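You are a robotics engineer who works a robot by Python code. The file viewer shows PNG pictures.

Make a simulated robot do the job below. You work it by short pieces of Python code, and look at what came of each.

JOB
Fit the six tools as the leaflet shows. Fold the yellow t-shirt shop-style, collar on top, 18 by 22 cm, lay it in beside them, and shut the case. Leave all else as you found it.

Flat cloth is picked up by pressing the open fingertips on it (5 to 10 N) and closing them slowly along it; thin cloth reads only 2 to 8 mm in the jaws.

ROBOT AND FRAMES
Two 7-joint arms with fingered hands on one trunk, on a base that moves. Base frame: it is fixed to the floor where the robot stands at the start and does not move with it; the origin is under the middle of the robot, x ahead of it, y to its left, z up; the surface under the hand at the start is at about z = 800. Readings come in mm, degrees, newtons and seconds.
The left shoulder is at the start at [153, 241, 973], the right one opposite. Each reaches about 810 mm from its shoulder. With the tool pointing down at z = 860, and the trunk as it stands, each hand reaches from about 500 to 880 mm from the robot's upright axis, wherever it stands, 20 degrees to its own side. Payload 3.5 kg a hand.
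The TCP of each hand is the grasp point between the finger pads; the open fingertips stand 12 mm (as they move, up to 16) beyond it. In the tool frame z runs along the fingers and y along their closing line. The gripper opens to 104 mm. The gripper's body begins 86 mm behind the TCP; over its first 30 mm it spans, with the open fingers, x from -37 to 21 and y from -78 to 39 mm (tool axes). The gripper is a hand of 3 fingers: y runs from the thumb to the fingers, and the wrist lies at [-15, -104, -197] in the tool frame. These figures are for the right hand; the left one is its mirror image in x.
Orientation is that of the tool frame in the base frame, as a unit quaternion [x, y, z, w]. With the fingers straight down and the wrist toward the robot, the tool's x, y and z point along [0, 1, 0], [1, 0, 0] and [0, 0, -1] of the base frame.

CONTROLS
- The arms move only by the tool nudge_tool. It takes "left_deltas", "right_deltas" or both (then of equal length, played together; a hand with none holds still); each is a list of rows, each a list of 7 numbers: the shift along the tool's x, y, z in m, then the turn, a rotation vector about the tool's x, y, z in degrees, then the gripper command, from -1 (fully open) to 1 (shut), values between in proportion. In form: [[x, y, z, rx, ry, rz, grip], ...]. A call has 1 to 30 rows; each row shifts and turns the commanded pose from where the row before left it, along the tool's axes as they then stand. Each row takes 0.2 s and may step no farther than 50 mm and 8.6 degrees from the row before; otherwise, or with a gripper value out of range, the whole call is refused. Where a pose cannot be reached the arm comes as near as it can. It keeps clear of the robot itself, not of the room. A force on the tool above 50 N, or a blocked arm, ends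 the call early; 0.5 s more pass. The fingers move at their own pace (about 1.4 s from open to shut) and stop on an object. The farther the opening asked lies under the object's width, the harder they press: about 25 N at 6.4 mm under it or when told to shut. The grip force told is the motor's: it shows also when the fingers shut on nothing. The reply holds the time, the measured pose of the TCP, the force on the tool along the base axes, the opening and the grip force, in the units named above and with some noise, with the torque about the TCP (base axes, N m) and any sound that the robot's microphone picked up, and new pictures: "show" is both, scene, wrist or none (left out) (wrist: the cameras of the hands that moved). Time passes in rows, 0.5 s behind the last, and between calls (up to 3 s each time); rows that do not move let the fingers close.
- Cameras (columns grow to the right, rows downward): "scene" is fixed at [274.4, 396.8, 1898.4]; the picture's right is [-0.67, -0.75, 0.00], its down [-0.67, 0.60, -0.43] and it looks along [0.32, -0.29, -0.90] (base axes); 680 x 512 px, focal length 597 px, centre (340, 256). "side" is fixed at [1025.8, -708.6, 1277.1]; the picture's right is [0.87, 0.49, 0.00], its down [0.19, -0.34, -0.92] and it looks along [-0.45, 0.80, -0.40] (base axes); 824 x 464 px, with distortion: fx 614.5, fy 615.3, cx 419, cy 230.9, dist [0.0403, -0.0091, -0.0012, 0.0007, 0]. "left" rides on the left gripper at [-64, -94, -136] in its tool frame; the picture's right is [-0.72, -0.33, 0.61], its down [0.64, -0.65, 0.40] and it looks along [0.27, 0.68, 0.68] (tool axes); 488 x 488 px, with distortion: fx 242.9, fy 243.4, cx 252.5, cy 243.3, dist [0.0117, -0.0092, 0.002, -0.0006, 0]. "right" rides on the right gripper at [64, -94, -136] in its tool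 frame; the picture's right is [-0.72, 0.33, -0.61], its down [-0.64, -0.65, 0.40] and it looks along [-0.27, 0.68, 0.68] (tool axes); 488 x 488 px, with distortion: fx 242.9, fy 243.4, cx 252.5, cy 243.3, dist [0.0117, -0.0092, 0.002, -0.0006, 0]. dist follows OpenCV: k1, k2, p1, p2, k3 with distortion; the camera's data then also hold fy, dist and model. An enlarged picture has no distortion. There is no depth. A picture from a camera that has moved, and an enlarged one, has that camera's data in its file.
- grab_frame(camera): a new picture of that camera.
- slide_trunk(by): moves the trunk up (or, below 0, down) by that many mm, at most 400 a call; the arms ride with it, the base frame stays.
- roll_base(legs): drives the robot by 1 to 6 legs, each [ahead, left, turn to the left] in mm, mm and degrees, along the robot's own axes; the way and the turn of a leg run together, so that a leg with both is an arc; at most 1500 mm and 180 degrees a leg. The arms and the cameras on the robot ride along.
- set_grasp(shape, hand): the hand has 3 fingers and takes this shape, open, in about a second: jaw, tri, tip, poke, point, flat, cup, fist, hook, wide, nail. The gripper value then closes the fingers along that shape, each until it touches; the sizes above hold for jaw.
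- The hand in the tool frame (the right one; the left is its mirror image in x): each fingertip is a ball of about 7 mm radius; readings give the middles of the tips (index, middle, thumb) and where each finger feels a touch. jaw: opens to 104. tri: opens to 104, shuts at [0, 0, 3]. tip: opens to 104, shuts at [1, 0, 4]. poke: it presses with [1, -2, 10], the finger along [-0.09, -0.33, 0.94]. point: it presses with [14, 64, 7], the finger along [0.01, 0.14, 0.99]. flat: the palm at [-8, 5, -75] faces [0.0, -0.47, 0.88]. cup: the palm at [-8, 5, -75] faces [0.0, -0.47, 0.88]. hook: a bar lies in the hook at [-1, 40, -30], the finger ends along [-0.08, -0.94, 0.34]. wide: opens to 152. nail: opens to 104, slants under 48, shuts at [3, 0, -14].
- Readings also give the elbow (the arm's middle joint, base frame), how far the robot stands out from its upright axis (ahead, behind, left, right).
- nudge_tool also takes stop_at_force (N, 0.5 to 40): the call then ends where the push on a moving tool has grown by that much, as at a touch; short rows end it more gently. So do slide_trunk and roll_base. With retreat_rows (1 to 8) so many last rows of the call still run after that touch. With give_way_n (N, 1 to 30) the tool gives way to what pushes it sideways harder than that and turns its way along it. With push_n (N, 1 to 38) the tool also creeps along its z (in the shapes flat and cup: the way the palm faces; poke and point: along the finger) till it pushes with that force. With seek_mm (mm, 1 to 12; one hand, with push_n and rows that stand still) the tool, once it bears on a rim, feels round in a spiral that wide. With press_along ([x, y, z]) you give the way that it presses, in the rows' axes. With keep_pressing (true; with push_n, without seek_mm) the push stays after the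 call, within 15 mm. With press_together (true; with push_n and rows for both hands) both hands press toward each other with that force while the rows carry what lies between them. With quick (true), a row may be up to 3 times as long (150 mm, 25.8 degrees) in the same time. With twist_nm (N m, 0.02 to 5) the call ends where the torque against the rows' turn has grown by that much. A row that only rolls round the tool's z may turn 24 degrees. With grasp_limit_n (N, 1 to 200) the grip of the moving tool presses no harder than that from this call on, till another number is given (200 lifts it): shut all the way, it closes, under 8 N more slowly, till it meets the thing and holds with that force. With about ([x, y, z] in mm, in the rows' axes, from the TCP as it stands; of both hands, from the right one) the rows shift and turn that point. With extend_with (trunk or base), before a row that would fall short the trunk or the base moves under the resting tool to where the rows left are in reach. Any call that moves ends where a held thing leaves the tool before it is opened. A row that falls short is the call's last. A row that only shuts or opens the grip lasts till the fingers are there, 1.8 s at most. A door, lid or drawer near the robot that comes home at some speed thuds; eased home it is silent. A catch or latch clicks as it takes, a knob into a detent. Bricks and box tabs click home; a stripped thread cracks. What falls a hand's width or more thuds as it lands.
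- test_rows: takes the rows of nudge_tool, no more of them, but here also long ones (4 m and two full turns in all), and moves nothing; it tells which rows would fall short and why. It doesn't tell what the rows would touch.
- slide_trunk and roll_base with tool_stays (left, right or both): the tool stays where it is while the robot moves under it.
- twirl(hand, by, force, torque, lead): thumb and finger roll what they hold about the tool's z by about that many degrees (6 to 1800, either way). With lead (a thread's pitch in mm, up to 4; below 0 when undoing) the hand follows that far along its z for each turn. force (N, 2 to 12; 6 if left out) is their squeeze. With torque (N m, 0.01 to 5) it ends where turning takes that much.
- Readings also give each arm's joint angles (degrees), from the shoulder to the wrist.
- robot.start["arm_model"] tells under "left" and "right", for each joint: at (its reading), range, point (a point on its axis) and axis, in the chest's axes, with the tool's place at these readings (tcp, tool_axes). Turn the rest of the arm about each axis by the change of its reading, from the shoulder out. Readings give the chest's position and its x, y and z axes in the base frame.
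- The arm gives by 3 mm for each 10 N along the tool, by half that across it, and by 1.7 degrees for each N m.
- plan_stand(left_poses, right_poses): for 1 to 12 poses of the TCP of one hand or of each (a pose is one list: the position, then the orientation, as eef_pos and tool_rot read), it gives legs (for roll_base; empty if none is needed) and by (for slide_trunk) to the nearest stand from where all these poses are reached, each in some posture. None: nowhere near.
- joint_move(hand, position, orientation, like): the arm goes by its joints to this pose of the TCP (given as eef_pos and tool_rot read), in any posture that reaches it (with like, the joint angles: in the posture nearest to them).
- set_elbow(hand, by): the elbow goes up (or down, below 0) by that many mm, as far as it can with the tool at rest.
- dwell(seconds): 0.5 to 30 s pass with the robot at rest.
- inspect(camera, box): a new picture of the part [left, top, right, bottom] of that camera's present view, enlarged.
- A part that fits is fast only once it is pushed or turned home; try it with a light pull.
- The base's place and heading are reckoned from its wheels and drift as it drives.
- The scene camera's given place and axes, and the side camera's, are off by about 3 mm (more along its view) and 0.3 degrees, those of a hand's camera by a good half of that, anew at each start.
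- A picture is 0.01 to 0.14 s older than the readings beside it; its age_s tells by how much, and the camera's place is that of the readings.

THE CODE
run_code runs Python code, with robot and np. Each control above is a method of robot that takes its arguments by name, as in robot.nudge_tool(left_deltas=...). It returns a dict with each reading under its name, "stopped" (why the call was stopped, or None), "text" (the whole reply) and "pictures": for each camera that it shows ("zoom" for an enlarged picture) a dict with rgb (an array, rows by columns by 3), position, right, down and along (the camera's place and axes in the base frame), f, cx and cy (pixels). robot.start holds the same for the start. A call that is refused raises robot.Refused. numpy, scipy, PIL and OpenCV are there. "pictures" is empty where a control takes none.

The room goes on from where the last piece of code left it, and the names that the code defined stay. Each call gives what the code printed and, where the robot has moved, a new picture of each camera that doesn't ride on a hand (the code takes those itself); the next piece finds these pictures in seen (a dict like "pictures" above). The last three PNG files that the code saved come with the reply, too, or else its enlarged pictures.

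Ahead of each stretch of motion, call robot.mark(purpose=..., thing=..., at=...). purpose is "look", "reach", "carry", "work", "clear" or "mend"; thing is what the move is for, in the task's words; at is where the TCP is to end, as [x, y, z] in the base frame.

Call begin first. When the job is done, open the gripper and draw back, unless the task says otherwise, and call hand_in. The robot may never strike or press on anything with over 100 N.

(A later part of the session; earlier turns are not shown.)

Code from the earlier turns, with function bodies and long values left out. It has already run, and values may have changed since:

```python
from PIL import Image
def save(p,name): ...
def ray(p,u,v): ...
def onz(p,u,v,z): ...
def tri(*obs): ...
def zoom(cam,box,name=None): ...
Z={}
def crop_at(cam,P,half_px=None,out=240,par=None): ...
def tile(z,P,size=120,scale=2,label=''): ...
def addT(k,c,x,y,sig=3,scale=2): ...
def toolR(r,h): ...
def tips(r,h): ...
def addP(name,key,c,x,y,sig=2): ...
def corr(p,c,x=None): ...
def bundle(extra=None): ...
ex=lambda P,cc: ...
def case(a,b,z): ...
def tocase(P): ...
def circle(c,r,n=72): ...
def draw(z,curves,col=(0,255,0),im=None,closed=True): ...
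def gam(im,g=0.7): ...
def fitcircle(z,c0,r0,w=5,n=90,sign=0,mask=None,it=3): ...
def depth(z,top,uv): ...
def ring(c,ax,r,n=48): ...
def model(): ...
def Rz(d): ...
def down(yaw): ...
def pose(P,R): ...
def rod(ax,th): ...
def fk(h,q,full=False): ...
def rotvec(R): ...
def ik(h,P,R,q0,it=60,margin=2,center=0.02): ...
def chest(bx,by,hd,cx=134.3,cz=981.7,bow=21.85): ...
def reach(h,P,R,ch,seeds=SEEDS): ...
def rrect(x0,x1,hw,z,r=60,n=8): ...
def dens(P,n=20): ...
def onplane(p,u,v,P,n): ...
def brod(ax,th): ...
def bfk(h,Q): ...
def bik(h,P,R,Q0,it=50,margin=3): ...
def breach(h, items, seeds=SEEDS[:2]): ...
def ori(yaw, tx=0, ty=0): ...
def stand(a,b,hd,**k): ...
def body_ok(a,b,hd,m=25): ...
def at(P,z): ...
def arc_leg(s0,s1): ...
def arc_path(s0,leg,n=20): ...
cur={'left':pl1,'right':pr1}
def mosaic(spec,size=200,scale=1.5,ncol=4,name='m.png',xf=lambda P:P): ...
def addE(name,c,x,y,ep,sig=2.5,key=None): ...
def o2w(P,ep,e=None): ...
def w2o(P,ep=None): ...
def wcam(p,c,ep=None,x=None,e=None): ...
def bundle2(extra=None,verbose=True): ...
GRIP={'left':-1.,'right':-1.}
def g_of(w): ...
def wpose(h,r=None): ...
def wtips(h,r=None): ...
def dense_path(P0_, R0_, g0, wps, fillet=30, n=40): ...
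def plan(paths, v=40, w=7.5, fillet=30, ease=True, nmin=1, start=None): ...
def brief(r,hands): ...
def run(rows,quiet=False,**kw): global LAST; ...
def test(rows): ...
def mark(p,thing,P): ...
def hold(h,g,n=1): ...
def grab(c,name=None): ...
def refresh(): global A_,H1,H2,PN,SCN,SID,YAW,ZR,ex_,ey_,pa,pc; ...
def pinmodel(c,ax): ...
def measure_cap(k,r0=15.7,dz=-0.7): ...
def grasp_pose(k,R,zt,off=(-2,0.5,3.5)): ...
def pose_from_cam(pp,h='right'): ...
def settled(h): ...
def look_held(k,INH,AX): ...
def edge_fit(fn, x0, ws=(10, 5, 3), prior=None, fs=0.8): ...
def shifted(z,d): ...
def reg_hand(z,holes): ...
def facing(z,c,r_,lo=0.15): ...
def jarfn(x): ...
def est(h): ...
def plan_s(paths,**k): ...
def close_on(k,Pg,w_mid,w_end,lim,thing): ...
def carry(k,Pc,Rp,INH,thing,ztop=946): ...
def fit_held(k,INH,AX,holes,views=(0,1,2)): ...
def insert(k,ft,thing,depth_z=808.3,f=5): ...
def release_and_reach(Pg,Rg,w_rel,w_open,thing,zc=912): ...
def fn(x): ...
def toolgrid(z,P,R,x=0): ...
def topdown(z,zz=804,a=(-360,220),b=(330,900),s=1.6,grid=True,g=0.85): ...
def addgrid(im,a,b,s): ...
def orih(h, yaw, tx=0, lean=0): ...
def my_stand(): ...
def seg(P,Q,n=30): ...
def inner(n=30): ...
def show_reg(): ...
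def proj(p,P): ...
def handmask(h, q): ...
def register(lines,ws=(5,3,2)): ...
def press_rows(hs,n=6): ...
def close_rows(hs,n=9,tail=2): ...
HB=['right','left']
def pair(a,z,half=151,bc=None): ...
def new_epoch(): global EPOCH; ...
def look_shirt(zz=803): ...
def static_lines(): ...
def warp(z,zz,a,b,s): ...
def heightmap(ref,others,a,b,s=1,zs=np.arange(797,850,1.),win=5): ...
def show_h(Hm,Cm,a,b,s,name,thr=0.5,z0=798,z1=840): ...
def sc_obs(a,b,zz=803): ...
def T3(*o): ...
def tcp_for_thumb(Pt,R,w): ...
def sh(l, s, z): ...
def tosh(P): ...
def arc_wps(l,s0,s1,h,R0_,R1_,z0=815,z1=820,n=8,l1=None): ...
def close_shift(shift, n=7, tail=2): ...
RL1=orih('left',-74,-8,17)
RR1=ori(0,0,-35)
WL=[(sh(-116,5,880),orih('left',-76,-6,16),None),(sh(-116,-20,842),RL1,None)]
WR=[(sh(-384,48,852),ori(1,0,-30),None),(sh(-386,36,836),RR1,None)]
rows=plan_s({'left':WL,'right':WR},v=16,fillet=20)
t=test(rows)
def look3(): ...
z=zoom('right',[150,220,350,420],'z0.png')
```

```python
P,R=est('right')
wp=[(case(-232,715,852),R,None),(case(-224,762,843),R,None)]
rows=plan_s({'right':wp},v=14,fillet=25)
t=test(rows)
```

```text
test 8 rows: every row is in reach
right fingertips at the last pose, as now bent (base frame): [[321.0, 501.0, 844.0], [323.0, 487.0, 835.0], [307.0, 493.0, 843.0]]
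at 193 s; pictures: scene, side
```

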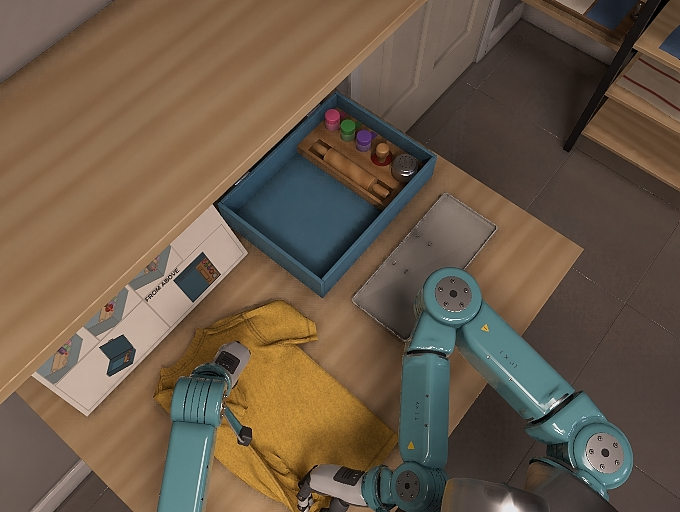

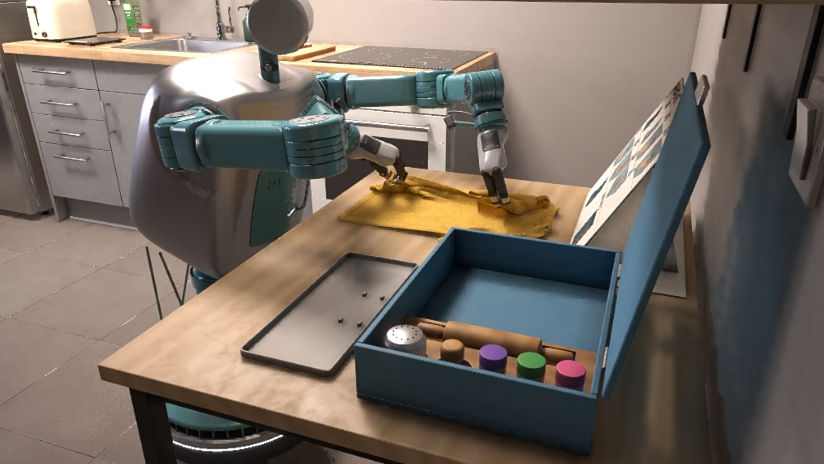

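```python
mark('mend','yellow t-shirt, left hem corner',case(-224,762,843))
run(rows)
look3()
Image.fromarray(topdown(cur['right'],806,a=(-360,160),b=(450,870),s=2.0)).save('z2.png')
```

```text
rows 8
right W [328.8 491.2 843.4] case [-224.9  761.3  843.4] yaw -0.1 z [ 0.005  0.571 -0.821] F [1.4, 0.2, 0.6] T [0.0, -0.03, -0.02] w 6.9 gf 25.4 
   tips [[5.3, 9.3, 3.2], [-10.5, 8.7, 2.8], [0.0, -4.8, 1.2]] q [118.4, -0.7, -89.8, 121.4, 46.3, -83.9, 138.0] elb [-210.6  385.5 1007.8]
  t 195.5 stopped: None ["right joints allow a turn about the tool's z of: [60.0, -140.0]"]
at 197 s; pictures: scene, side, z1.png, z0.png, z2.png
```

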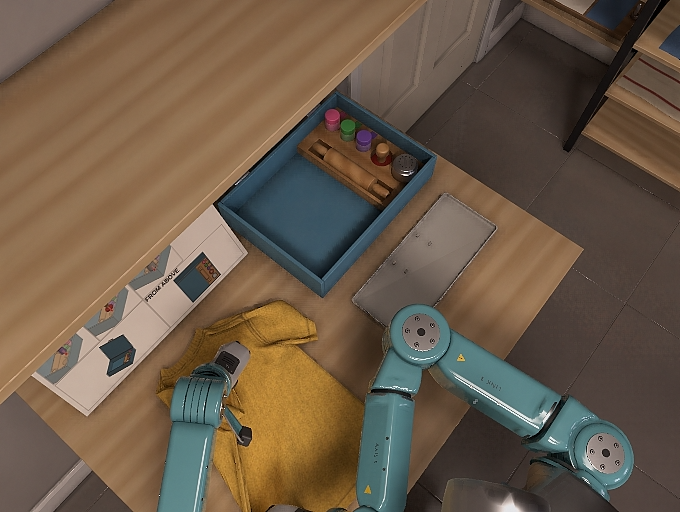

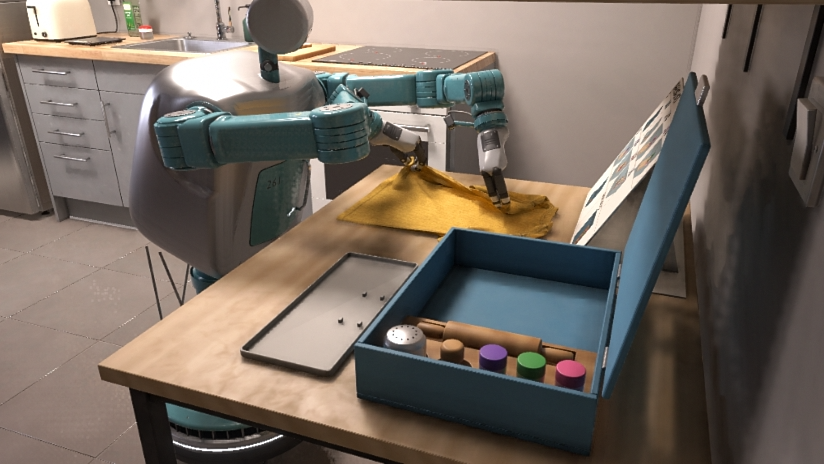

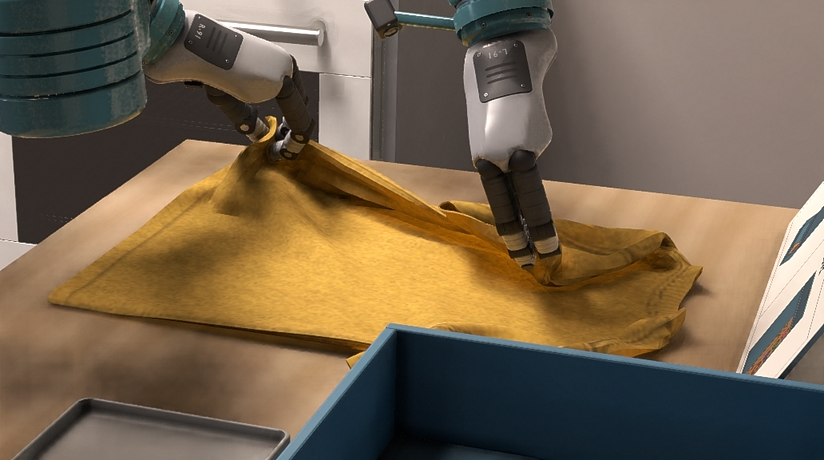

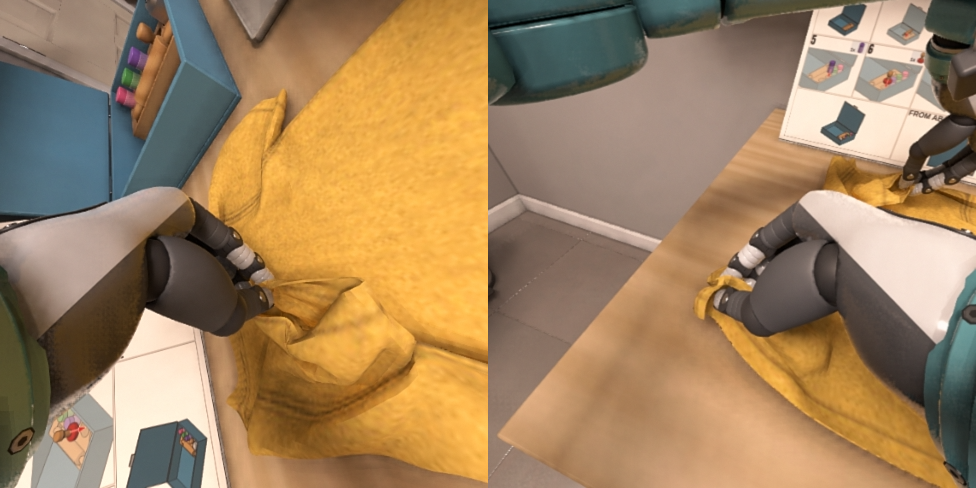

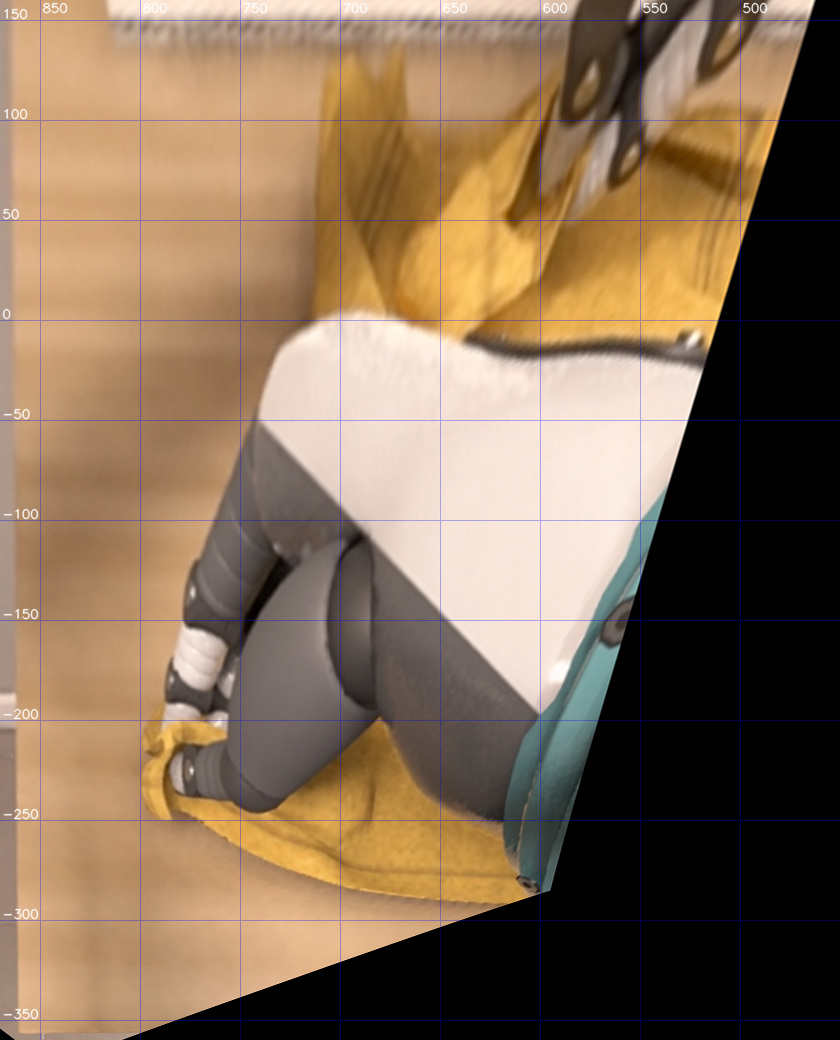

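```python
def RRl(l): return ori(0,0,-l)
wp=[(case(-226,766,830),RRl(38),None),(case(-232,744,856),RRl(48),None),(case(-238,712,866),RRl(56),None),(case(-242,680,858),RRl(60),None),(case(-245,657,838),RRl(60),None)]
rows=plan_s({'right':wp},v=12,fillet=12)
t=test(rows)
```

```text
test 13 rows: right hand would fall short: row 9, 10, 11, 12 (row 9: joint 4 at its end (1 is at the shoulder); short by 11.0 mm and 1.0 degrees; the last pose is in reach with the trunk moved by 50.0 mm; with extend_with the robot looks for a place from which the rows are in reach)
right fingertips at the last pose, as now bent (base frame): [[318.0, 393.0, 841.0], [319.0, 384.0, 828.0], [304.0, 386.0, 838.0]]
at 197 s; pictures: scene, side
```

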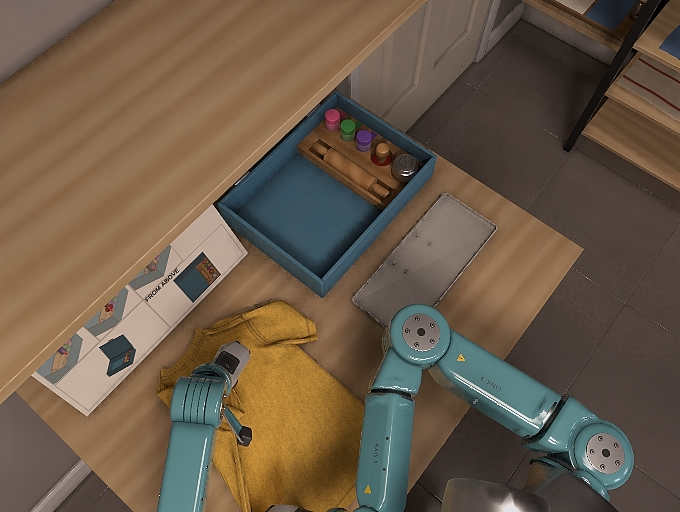

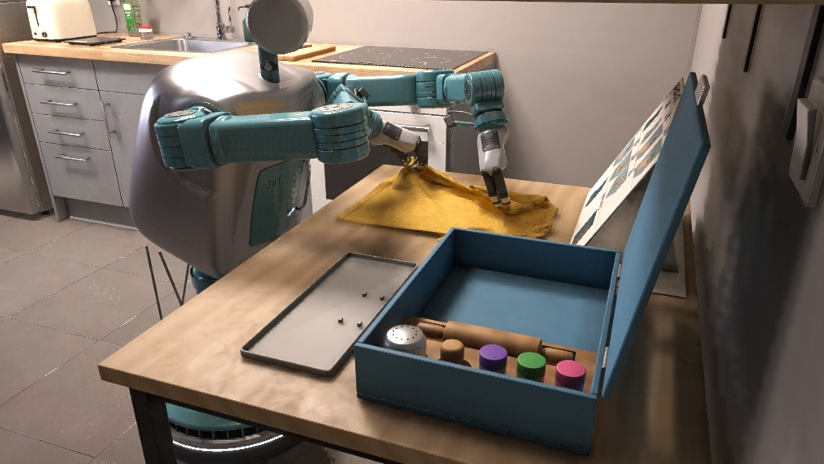

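```python
def RRl(l,y=0,tx=0): return ori(y,tx,-l)
for y,tx,L in [(10,0,58),(15,0,58),(0,-8,58),(8,-5,55)]:
    wp=[(case(-226,766,830),RRl(38),None),(case(-232,744,856),RRl(46,y*.3,tx*.3),None),(case(-238,712,866),RRl(53,y*.6,tx*.6),None),(case(-242,680,858),RRl(L,y*.9,tx*.9),None),(case(-245,657,838),RRl(L,y,tx),None),(case(-245,652,828),RRl(L,y,tx),None)]
    rows=plan_s({'right':wp},v=12,fillet=12)
    print(y,tx,L); t=test(rows)
```

```text
10 0 58
test 14 rows: right hand would fall short: row 11, 12 (row 11: joint 4 at its end (1 is at the shoulder); short by 13.0 mm and 0.0 degrees; the last pose is in reach with the trunk moved by 50.0 mm; with extend_with the robot looks for a place from which the rows are in reach)
right fingertips at the last pose, as now bent (base frame): [[317.0, 390.0, 831.0], [319.0, 380.0, 818.0], [305.0, 381.0, 828.0]]
15 0 58
test 14 rows: every row is in reach
right fingertips at the last pose, as now bent (base frame): [[317.0, 390.0, 831.0], [320.0, 381.0, 818.0], [305.0, 380.0, 828.0]]
0 -8 58
test 14 rows: right hand would fall short: row 10, 11, 12 (row 10: joint 4 at its end (1 is at the shoulder); short by 4.0 mm and 0.0 degrees; the last pose is in reach with the trunk moved by 50.0 mm; with extend_with the robot looks for a place from which the rows are in reach)
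right fingertips at the last pose, as now bent (base frame): [[318.0, 389.0, 830.0], [319.0, 380.0, 817.0], [305.0, 381.0, 828.0]]
8 -5 55
test 14 rows: every row is in reach
right fingertips at the last pose, as now bent (base frame): [[317.0, 390.0, 830.0], [319.0, 380.0, 818.0], [305.0, 380.0, 828.0]]
at 197 s; pictures: scene, side
```

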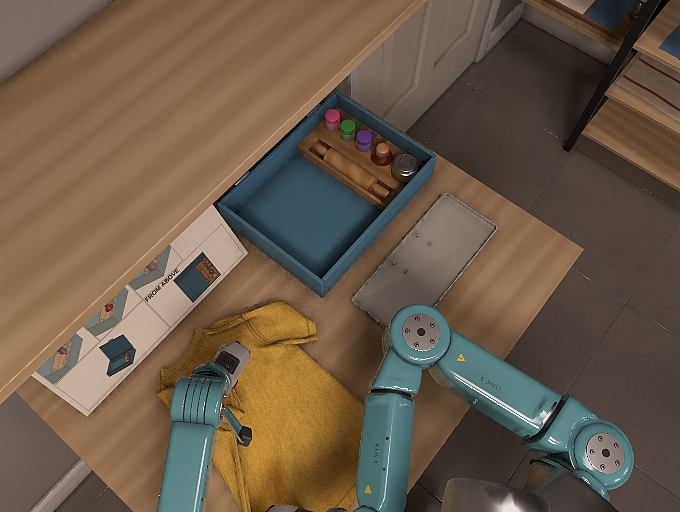

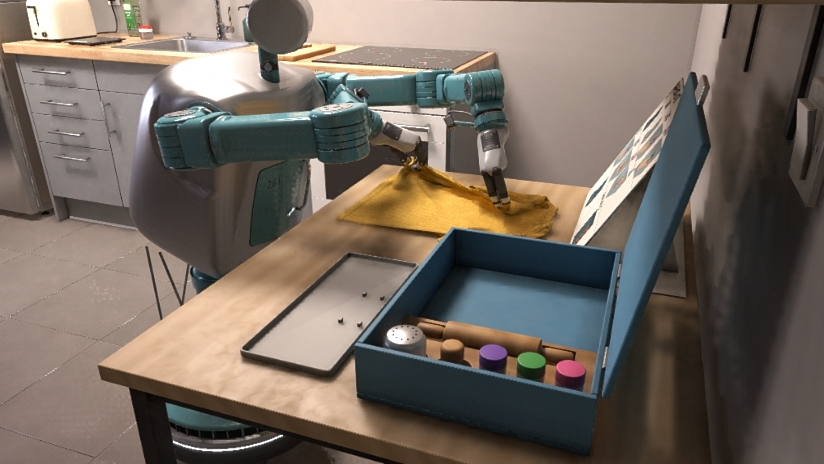

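```python
y=15;L=58
wp=[(case(-227,768,842),RRl(42,2),None),(case(-233,745,858),RRl(52,5),None),(case(-238,714,866),RRl(58,9),None)]
rows=plan_s({'right':wp},v=12,fillet=12)
mark('work','yellow t-shirt, left side fold',case(-245,654,828))
run(rows)
look3()
Image.fromarray(topdown(cur['right'],806,a=(-360,160),b=(450,870),s=2.0)).save('z2.png')
```

```text
rows 8
right W [323.2 442.4 866.8] case [-237.9  714.   866.8] yaw 8.7 z [-0.126  0.836 -0.534] F [-0.1, -0.3, -0.7] T [0.01, -0.01, 0.01] w 6.2 gf 25.5 
   tips [[5.3, 9.3, 3.2], [-10.5, 8.7, 2.8], [0.9, -4.3, 1.2]] q [107.6, 23.0, -90.3, 139.0, 25.5, -62.8, 143.1] elb [-221.1  262.1  954.2]
  t 199.3 stopped: None ["right joints allow a turn about the tool's z of: [70.0, -360.0]"]
at 199 s; pictures: scene, side, z1.png, z0.png, z2.png
```

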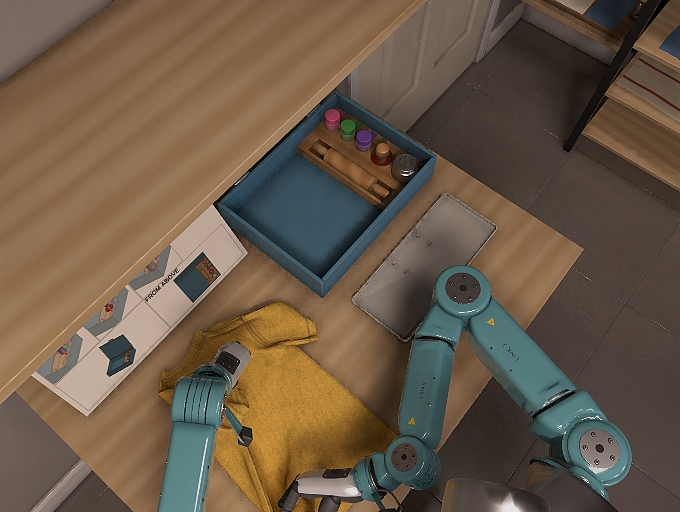

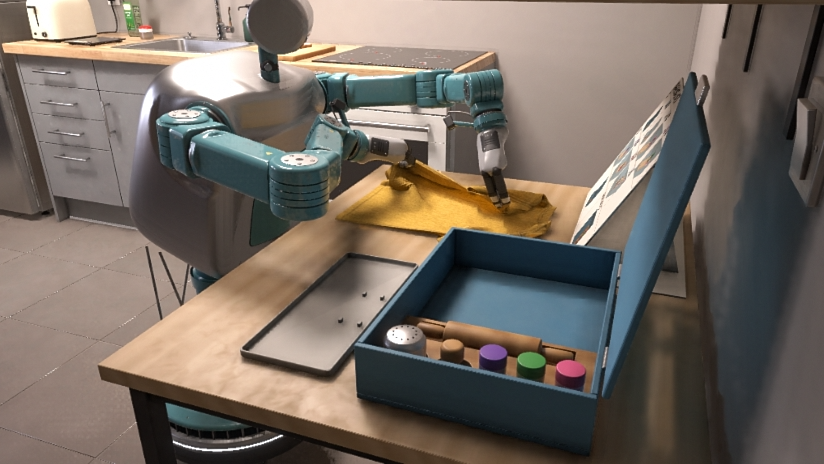

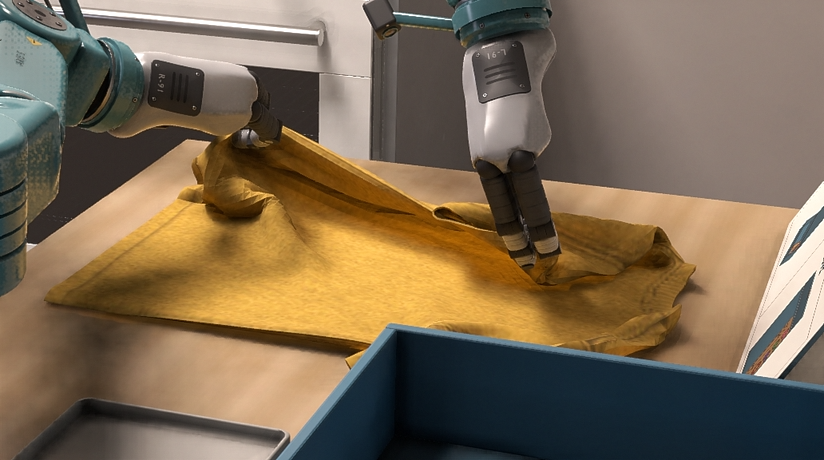

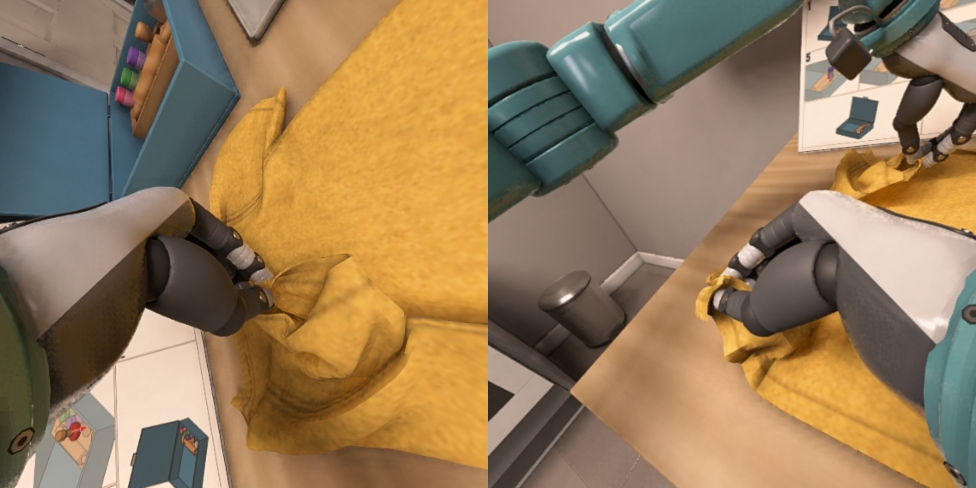

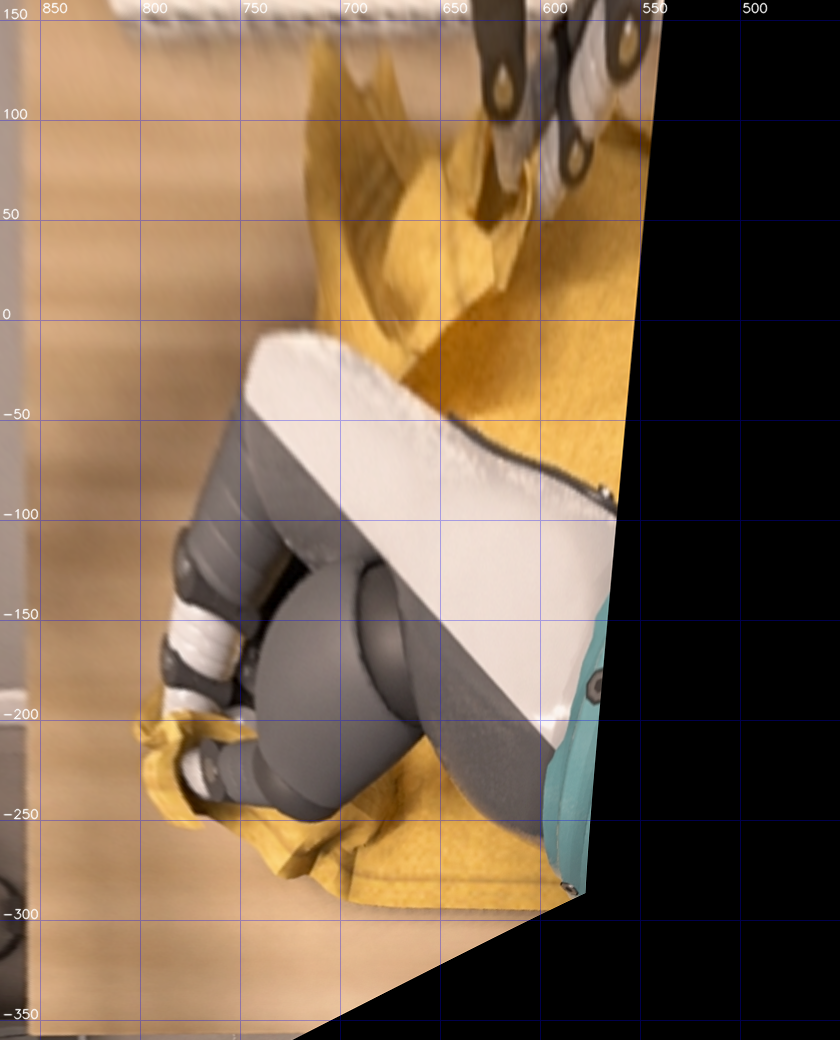

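```python
for y,L in [(25,55),(20,48),(30,58),(15,45)]:
    wp=[(case(-238,708,884),RRl(58,10),None),(case(-240,670,880),RRl(L+2,(y+10)/2),None),(case(-243,638,856),RRl(L,y),None),(case(-244,626,834),RRl(L,y),None),(case(-244,624,826),RRl(L,y),None)]
    rows=plan_s({'right':wp},v=12,fillet=15)
    print(y,L); t=test(rows)
```

```text
25 55
test 12 rows: every row is in reach
right fingertips at the last pose, as now bent (base frame): [[320.0, 365.0, 828.0], [325.0, 356.0, 815.0], [310.0, 353.0, 826.0]]
20 48
test 12 rows: every row is in reach
right fingertips at the last pose, as now bent (base frame): [[321.0, 365.0, 827.0], [326.0, 354.0, 816.0], [310.0, 354.0, 825.0]]
30 58
test 12 rows: every row is in reach
right fingertips at the last pose, as now bent (base frame): [[320.0, 365.0, 828.0], [325.0, 357.0, 815.0], [310.0, 353.0, 826.0]]
15 45
test 12 rows: right hand would fall short: row 9, 10 (row 9: joint 4 at its end (1 is at the shoulder); short by 12.0 mm and 0.0 degrees; the last pose is in reach with the trunk moved by 50.0 mm; with extend_with the robot looks for a place from which the rows are in reach)
right fingertips at the last pose, as now bent (base frame): [[322.0, 364.0, 827.0], [326.0, 353.0, 816.0], [310.0, 354.0, 825.0]]
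at 199 s; pictures: scene, side
```

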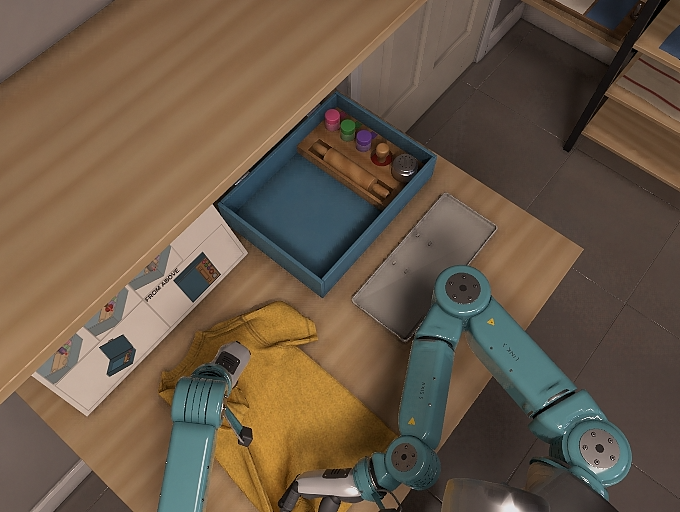

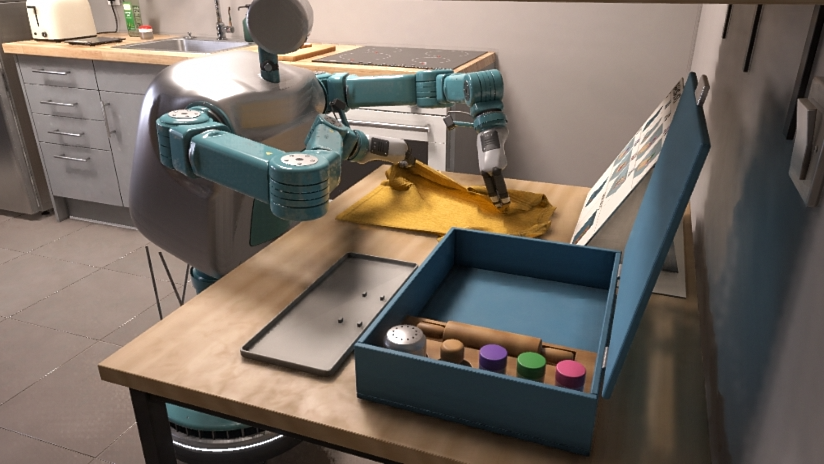

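```python
y,L=30,58
wp=[(case(-238,712,885),RRl(58,14),None),(case(-240,675,881),RRl(58,22),None),(case(-243,644,856),RRl(L,y),None)]
rows=plan_s({'right':wp},v=12,fillet=15)
mark('work','yellow t-shirt, left side fold',case(-244,630,826))
run(rows)
look3()
Image.fromarray(topdown(cur['right'],806,a=(-360,160),b=(450,870),s=2.0)).save('z2.png')
```

```text
rows 9
right W [328.3 372.8 856.3] case [-243.5  644.4  856.3] yaw 30.3 z [-0.431  0.733 -0.526] F [0.0, -0.1, -0.3] T [0.03, 0.01, 0.01] w 6.1 gf 25.1 
   tips [[5.1, 9.3, 2.4], [-10.9, 7.5, 2.2], [0.9, -4.3, 1.2]] q [119.7, 43.2, -104.8, 134.5, 51.2, -18.1, 109.7] elb [-270.3  170.8 1000.1]
  t 201.6 stopped: None ["right joints allow a turn about the tool's z of: [160.0, -360.0]"]
at 202 s; pictures: scene, side, z1.png, z0.png, z2.png
```

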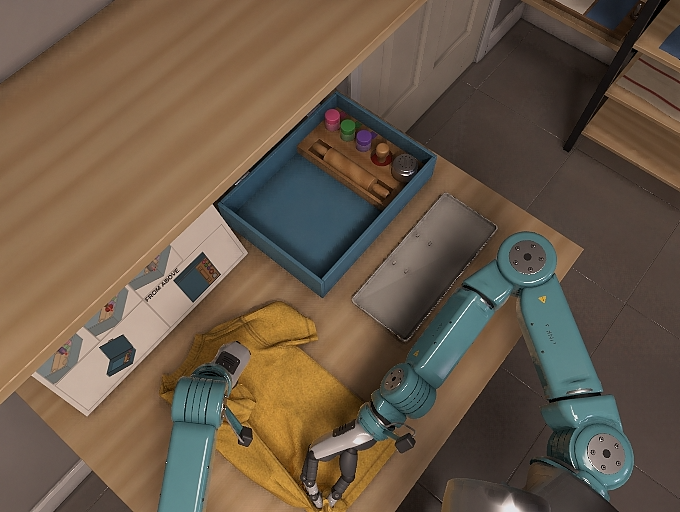

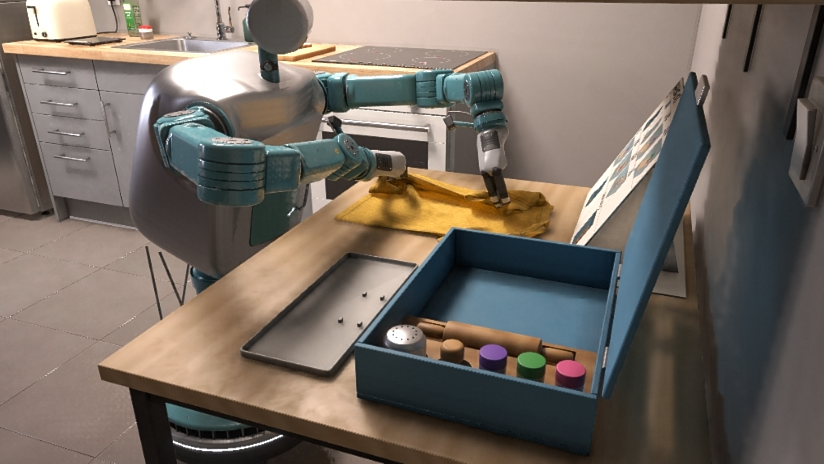

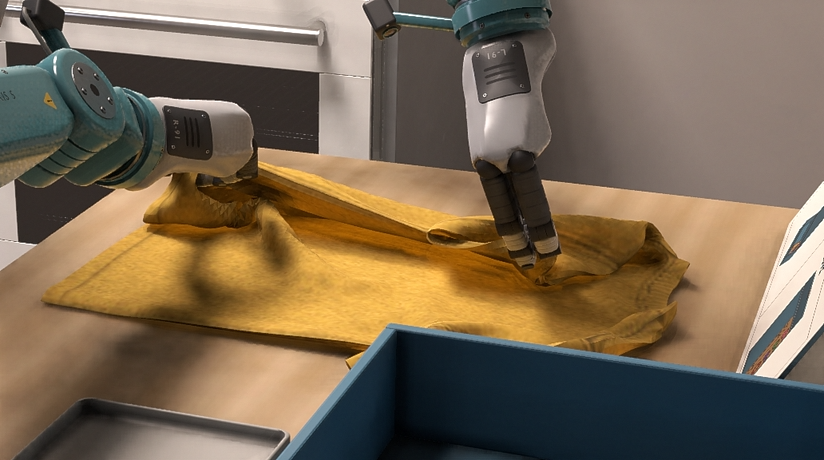

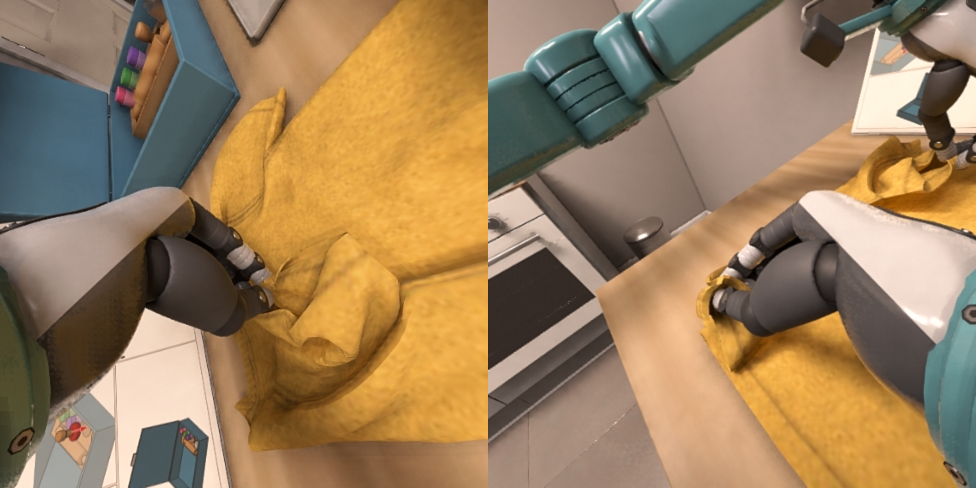

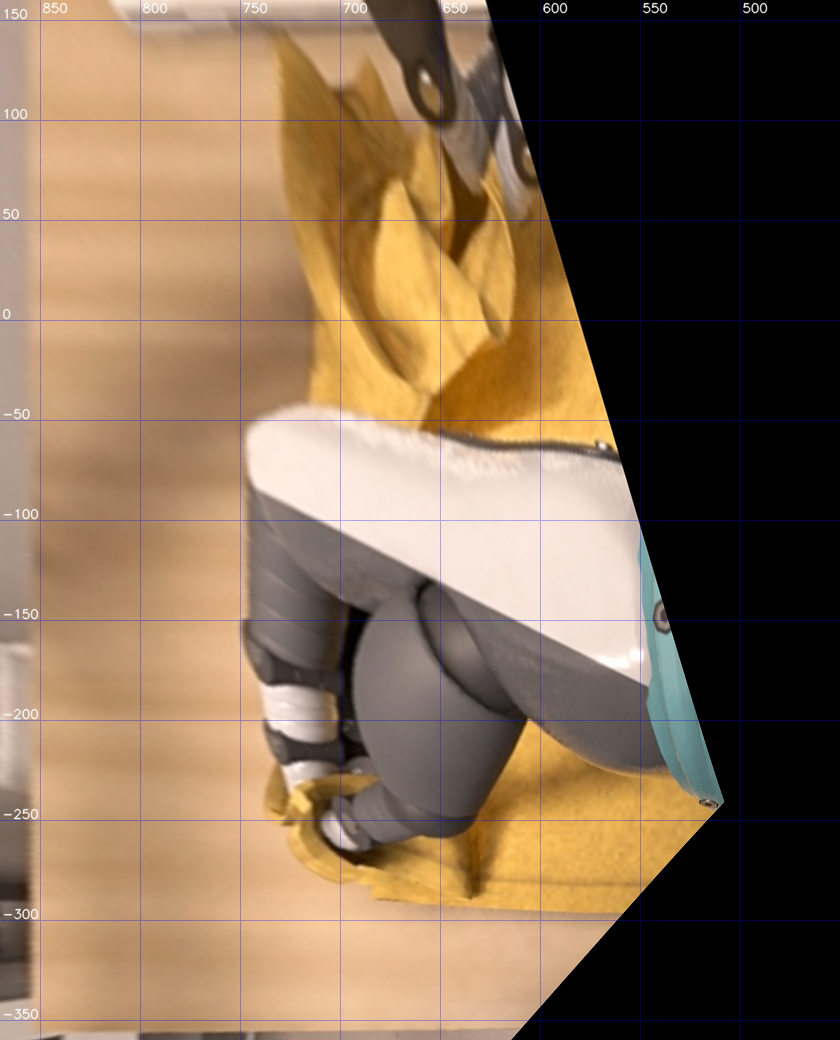

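```python
wp=[(case(-238,700,878),RRl(52,16),None),(case(-230,755,856),RRl(42,4),None),(case(-227,782,826),RRl(35,0),None)]
rowsU=plan_s({'right':wp},v=20,fillet=25)
t=test(rowsU)
st={'right':(case(-227,782,826),RRl(35,0))}
for yw,tx,ty in [(90,0,0),(80,0,0),(70,0,0),(90,10,0)]:
    wp2=wp+[(case(-235,780,870),ori(yw/2,tx,-17),None),(case(-248,785,850),ori(yw,tx,ty),None),(case(-248,785,813),ori(yw,tx,ty),None),(case(-250,715,870),ori(yw,tx,ty),None),(case(-252,650,820),ori(yw,tx,ty),None)]
    r_=plan_s({'right':wp2},v=45,fillet=5,ease=False)
    print(yw,tx,ty); t=test(r_)
```

```text
test 10 rows: every row is in reach
right fingertips at the last pose, as now bent (base frame): [[315.0, 520.0, 825.0], [317.0, 506.0, 817.0], [302.0, 513.0, 825.0]]
90 0 0
test 23 rows: every row is in reach
right fingertips at the last pose, as now bent (base frame): [[297.0, 387.0, 815.0], [313.0, 388.0, 816.0], [303.0, 373.0, 817.0]]
80 0 0
test 22 rows: every row is in reach
right fingertips at the last pose, as now bent (base frame): [[299.0, 388.0, 816.0], [315.0, 386.0, 817.0], [303.0, 373.0, 818.0]]
70 0 0
test 21 rows: every row is in reach
right fingertips at the last pose, as now bent (base frame): [[300.0, 388.0, 815.0], [316.0, 384.0, 816.0], [302.0, 374.0, 817.0]]
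90 10 0
test 23 rows: every row is in reach
right fingertips at the last pose, as now bent (base frame): [[297.0, 387.0, 817.0], [313.0, 388.0, 818.0], [303.0, 373.0, 817.0]]
at 202 s; pictures: scene, side
```

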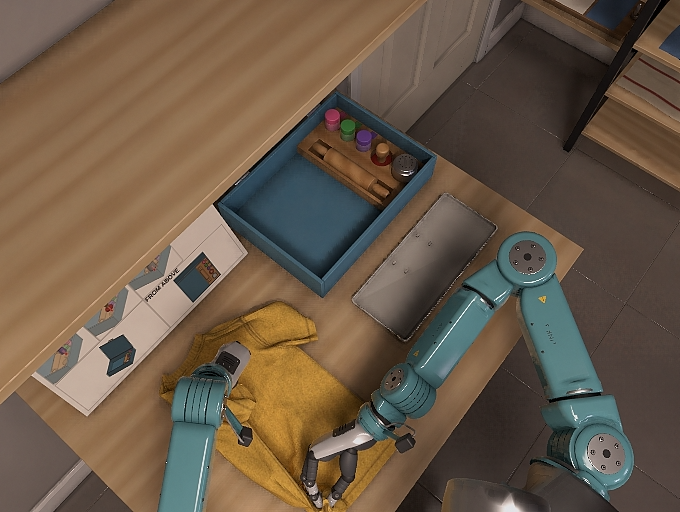

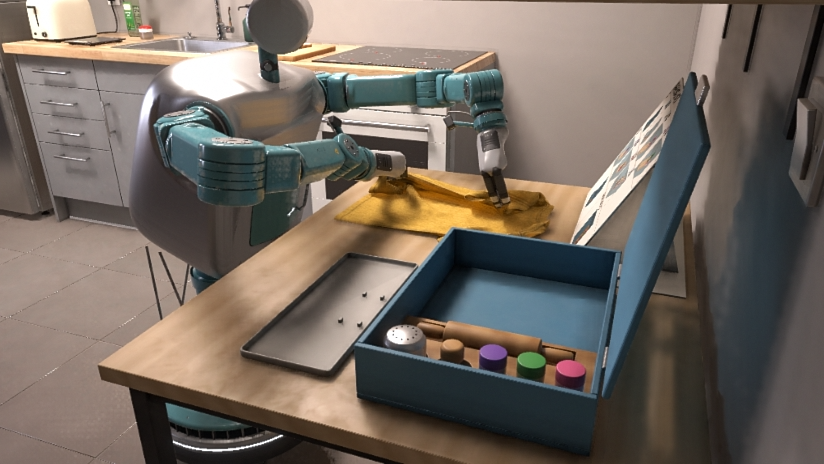

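```python
wp=[(case(-238,700,878),RRl(52,16),None),(case(-230,755,856),RRl(42,4),None),(case(-229,783,823),RRl(32,0),None)]
rows=plan_s({'right':wp},v=20,fillet=25)
mark('mend','yellow t-shirt, left hem corner',case(-229,783,823))
r=run(rows)
g44=g_of(44)
r=run({'right_deltas':[[0,0,0,0,0,0,float(g)] for g in np.linspace(1,g44,5)[1:]]},quiet=True)
wp=[(case(-231,778,850),ori(8,0,-27),g44),(case(-245,770,872),ori(60,0,-8),g44),(case(-250,772,866),ori(88,0,0),g44)]
rows=plan_s({'right':wp},v=20,fillet=15)
r=run(rows)
look3()
Image.fromarray(topdown(cur['right'],806,a=(-360,160),b=(450,870),s=2.0)).save('z2.png')
```

```text
rows 10
right W [322.7 512.4 821.8] case [-227.6  783.2  821.8] yaw -0.2 z [ 0.001  0.528 -0.849] F [2.2, -1.2, -0.2] T [0.0, -0.03, 0.0] w 6.1 gf 24.6 
   tips [[4.9, 9.9, 3.1], [-10.9, 7.5, 2.2], [-0.7, -4.9, 0.4]] q [118.3, -6.4, -92.7, 115.6, 46.8, -83.6, 138.1] elb [-216.2  415.3 1009.4]
  t 204.2 stopped: None ["right joints allow a turn about the tool's z of: [60.0, -140.0]"]
rows 14
right W [301.7 497.6 866.3] case [-250.6  771.8  866.3] yaw 88.0 z [ 0.004  0.002 -1.   ] F [0.3, 0.9, -0.4] T [0.04, -0.02, -0.01] w 41.5 gf 0.1 
   tips [[6.2, 29.2, 3.9], [-10.9, 28.2, 4.6], [0.2, -29.7, 4.3]] q [122.4, -1.7, -83.0, 98.5, 92.2, -59.0, 15.4] elb [-213.3  390.2 1034.6]
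  t 210.3 stopped: None ["right joints allow a turn about the tool's z of: [70.0, -50.0]"]
at 210 s; pictures: scene, side, z1.png, z0.png, z2.png
```

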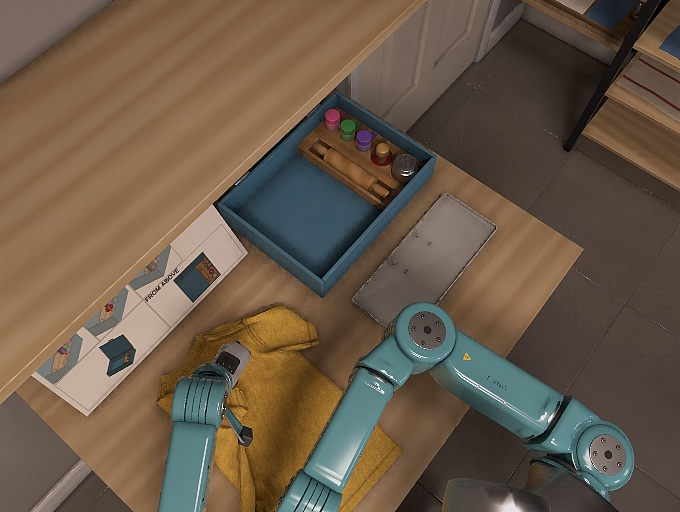

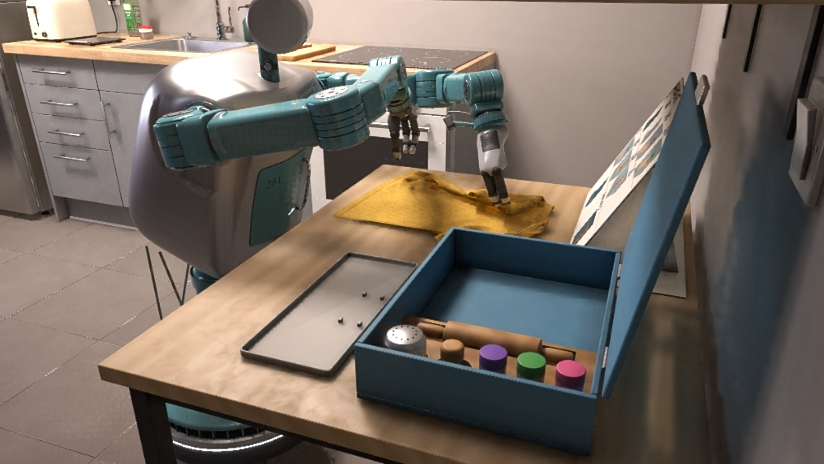

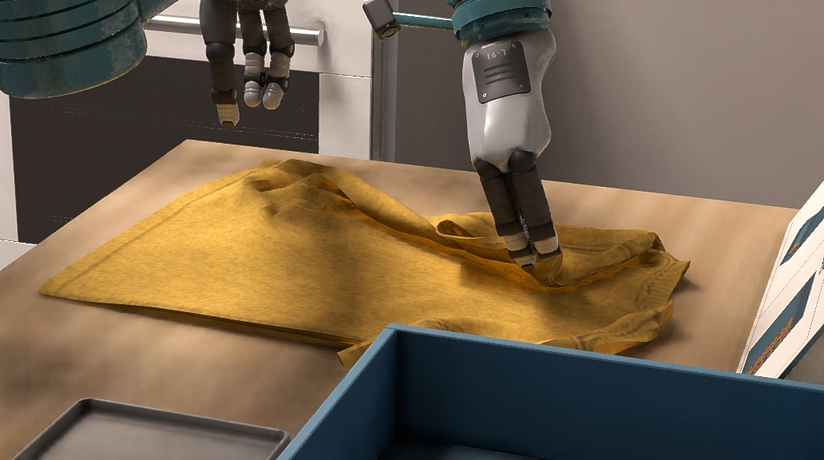

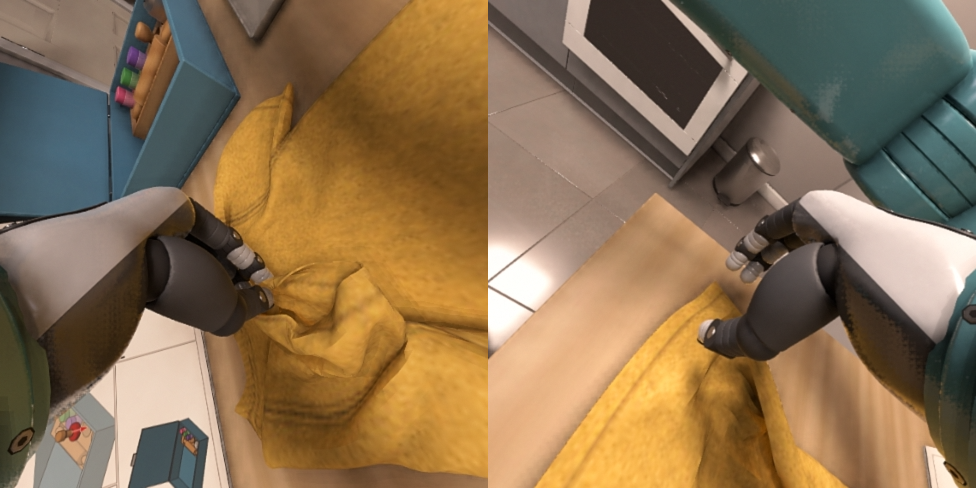

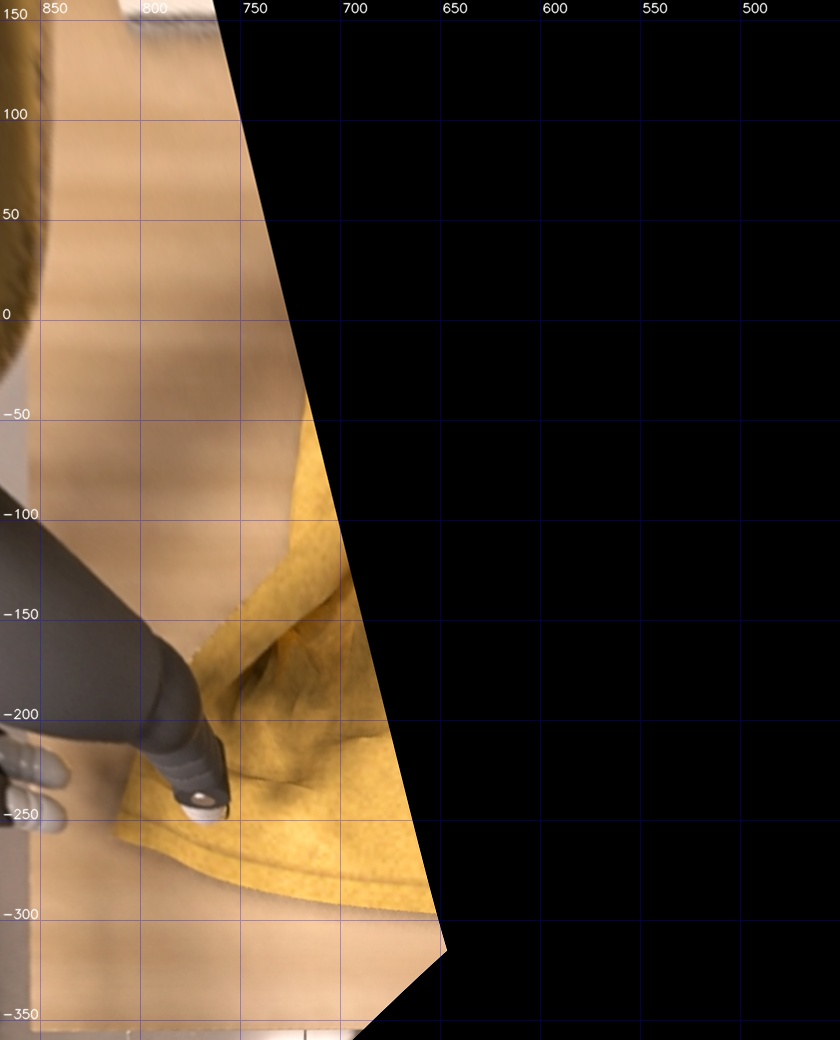

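```python
zr=wcam(zoom('right',[130,230,330,430],'z0.png'),'right')
zs=wcam(zoom('side',[380,150,460,195],'z1.png'),'side')
Image.fromarray(topdown(zr,805,a=(-330,-130),b=(680,870),s=4.0)).save('z2.png')
```

```text
at 210 s; pictures: z0.png, z1.png, z2.png
```

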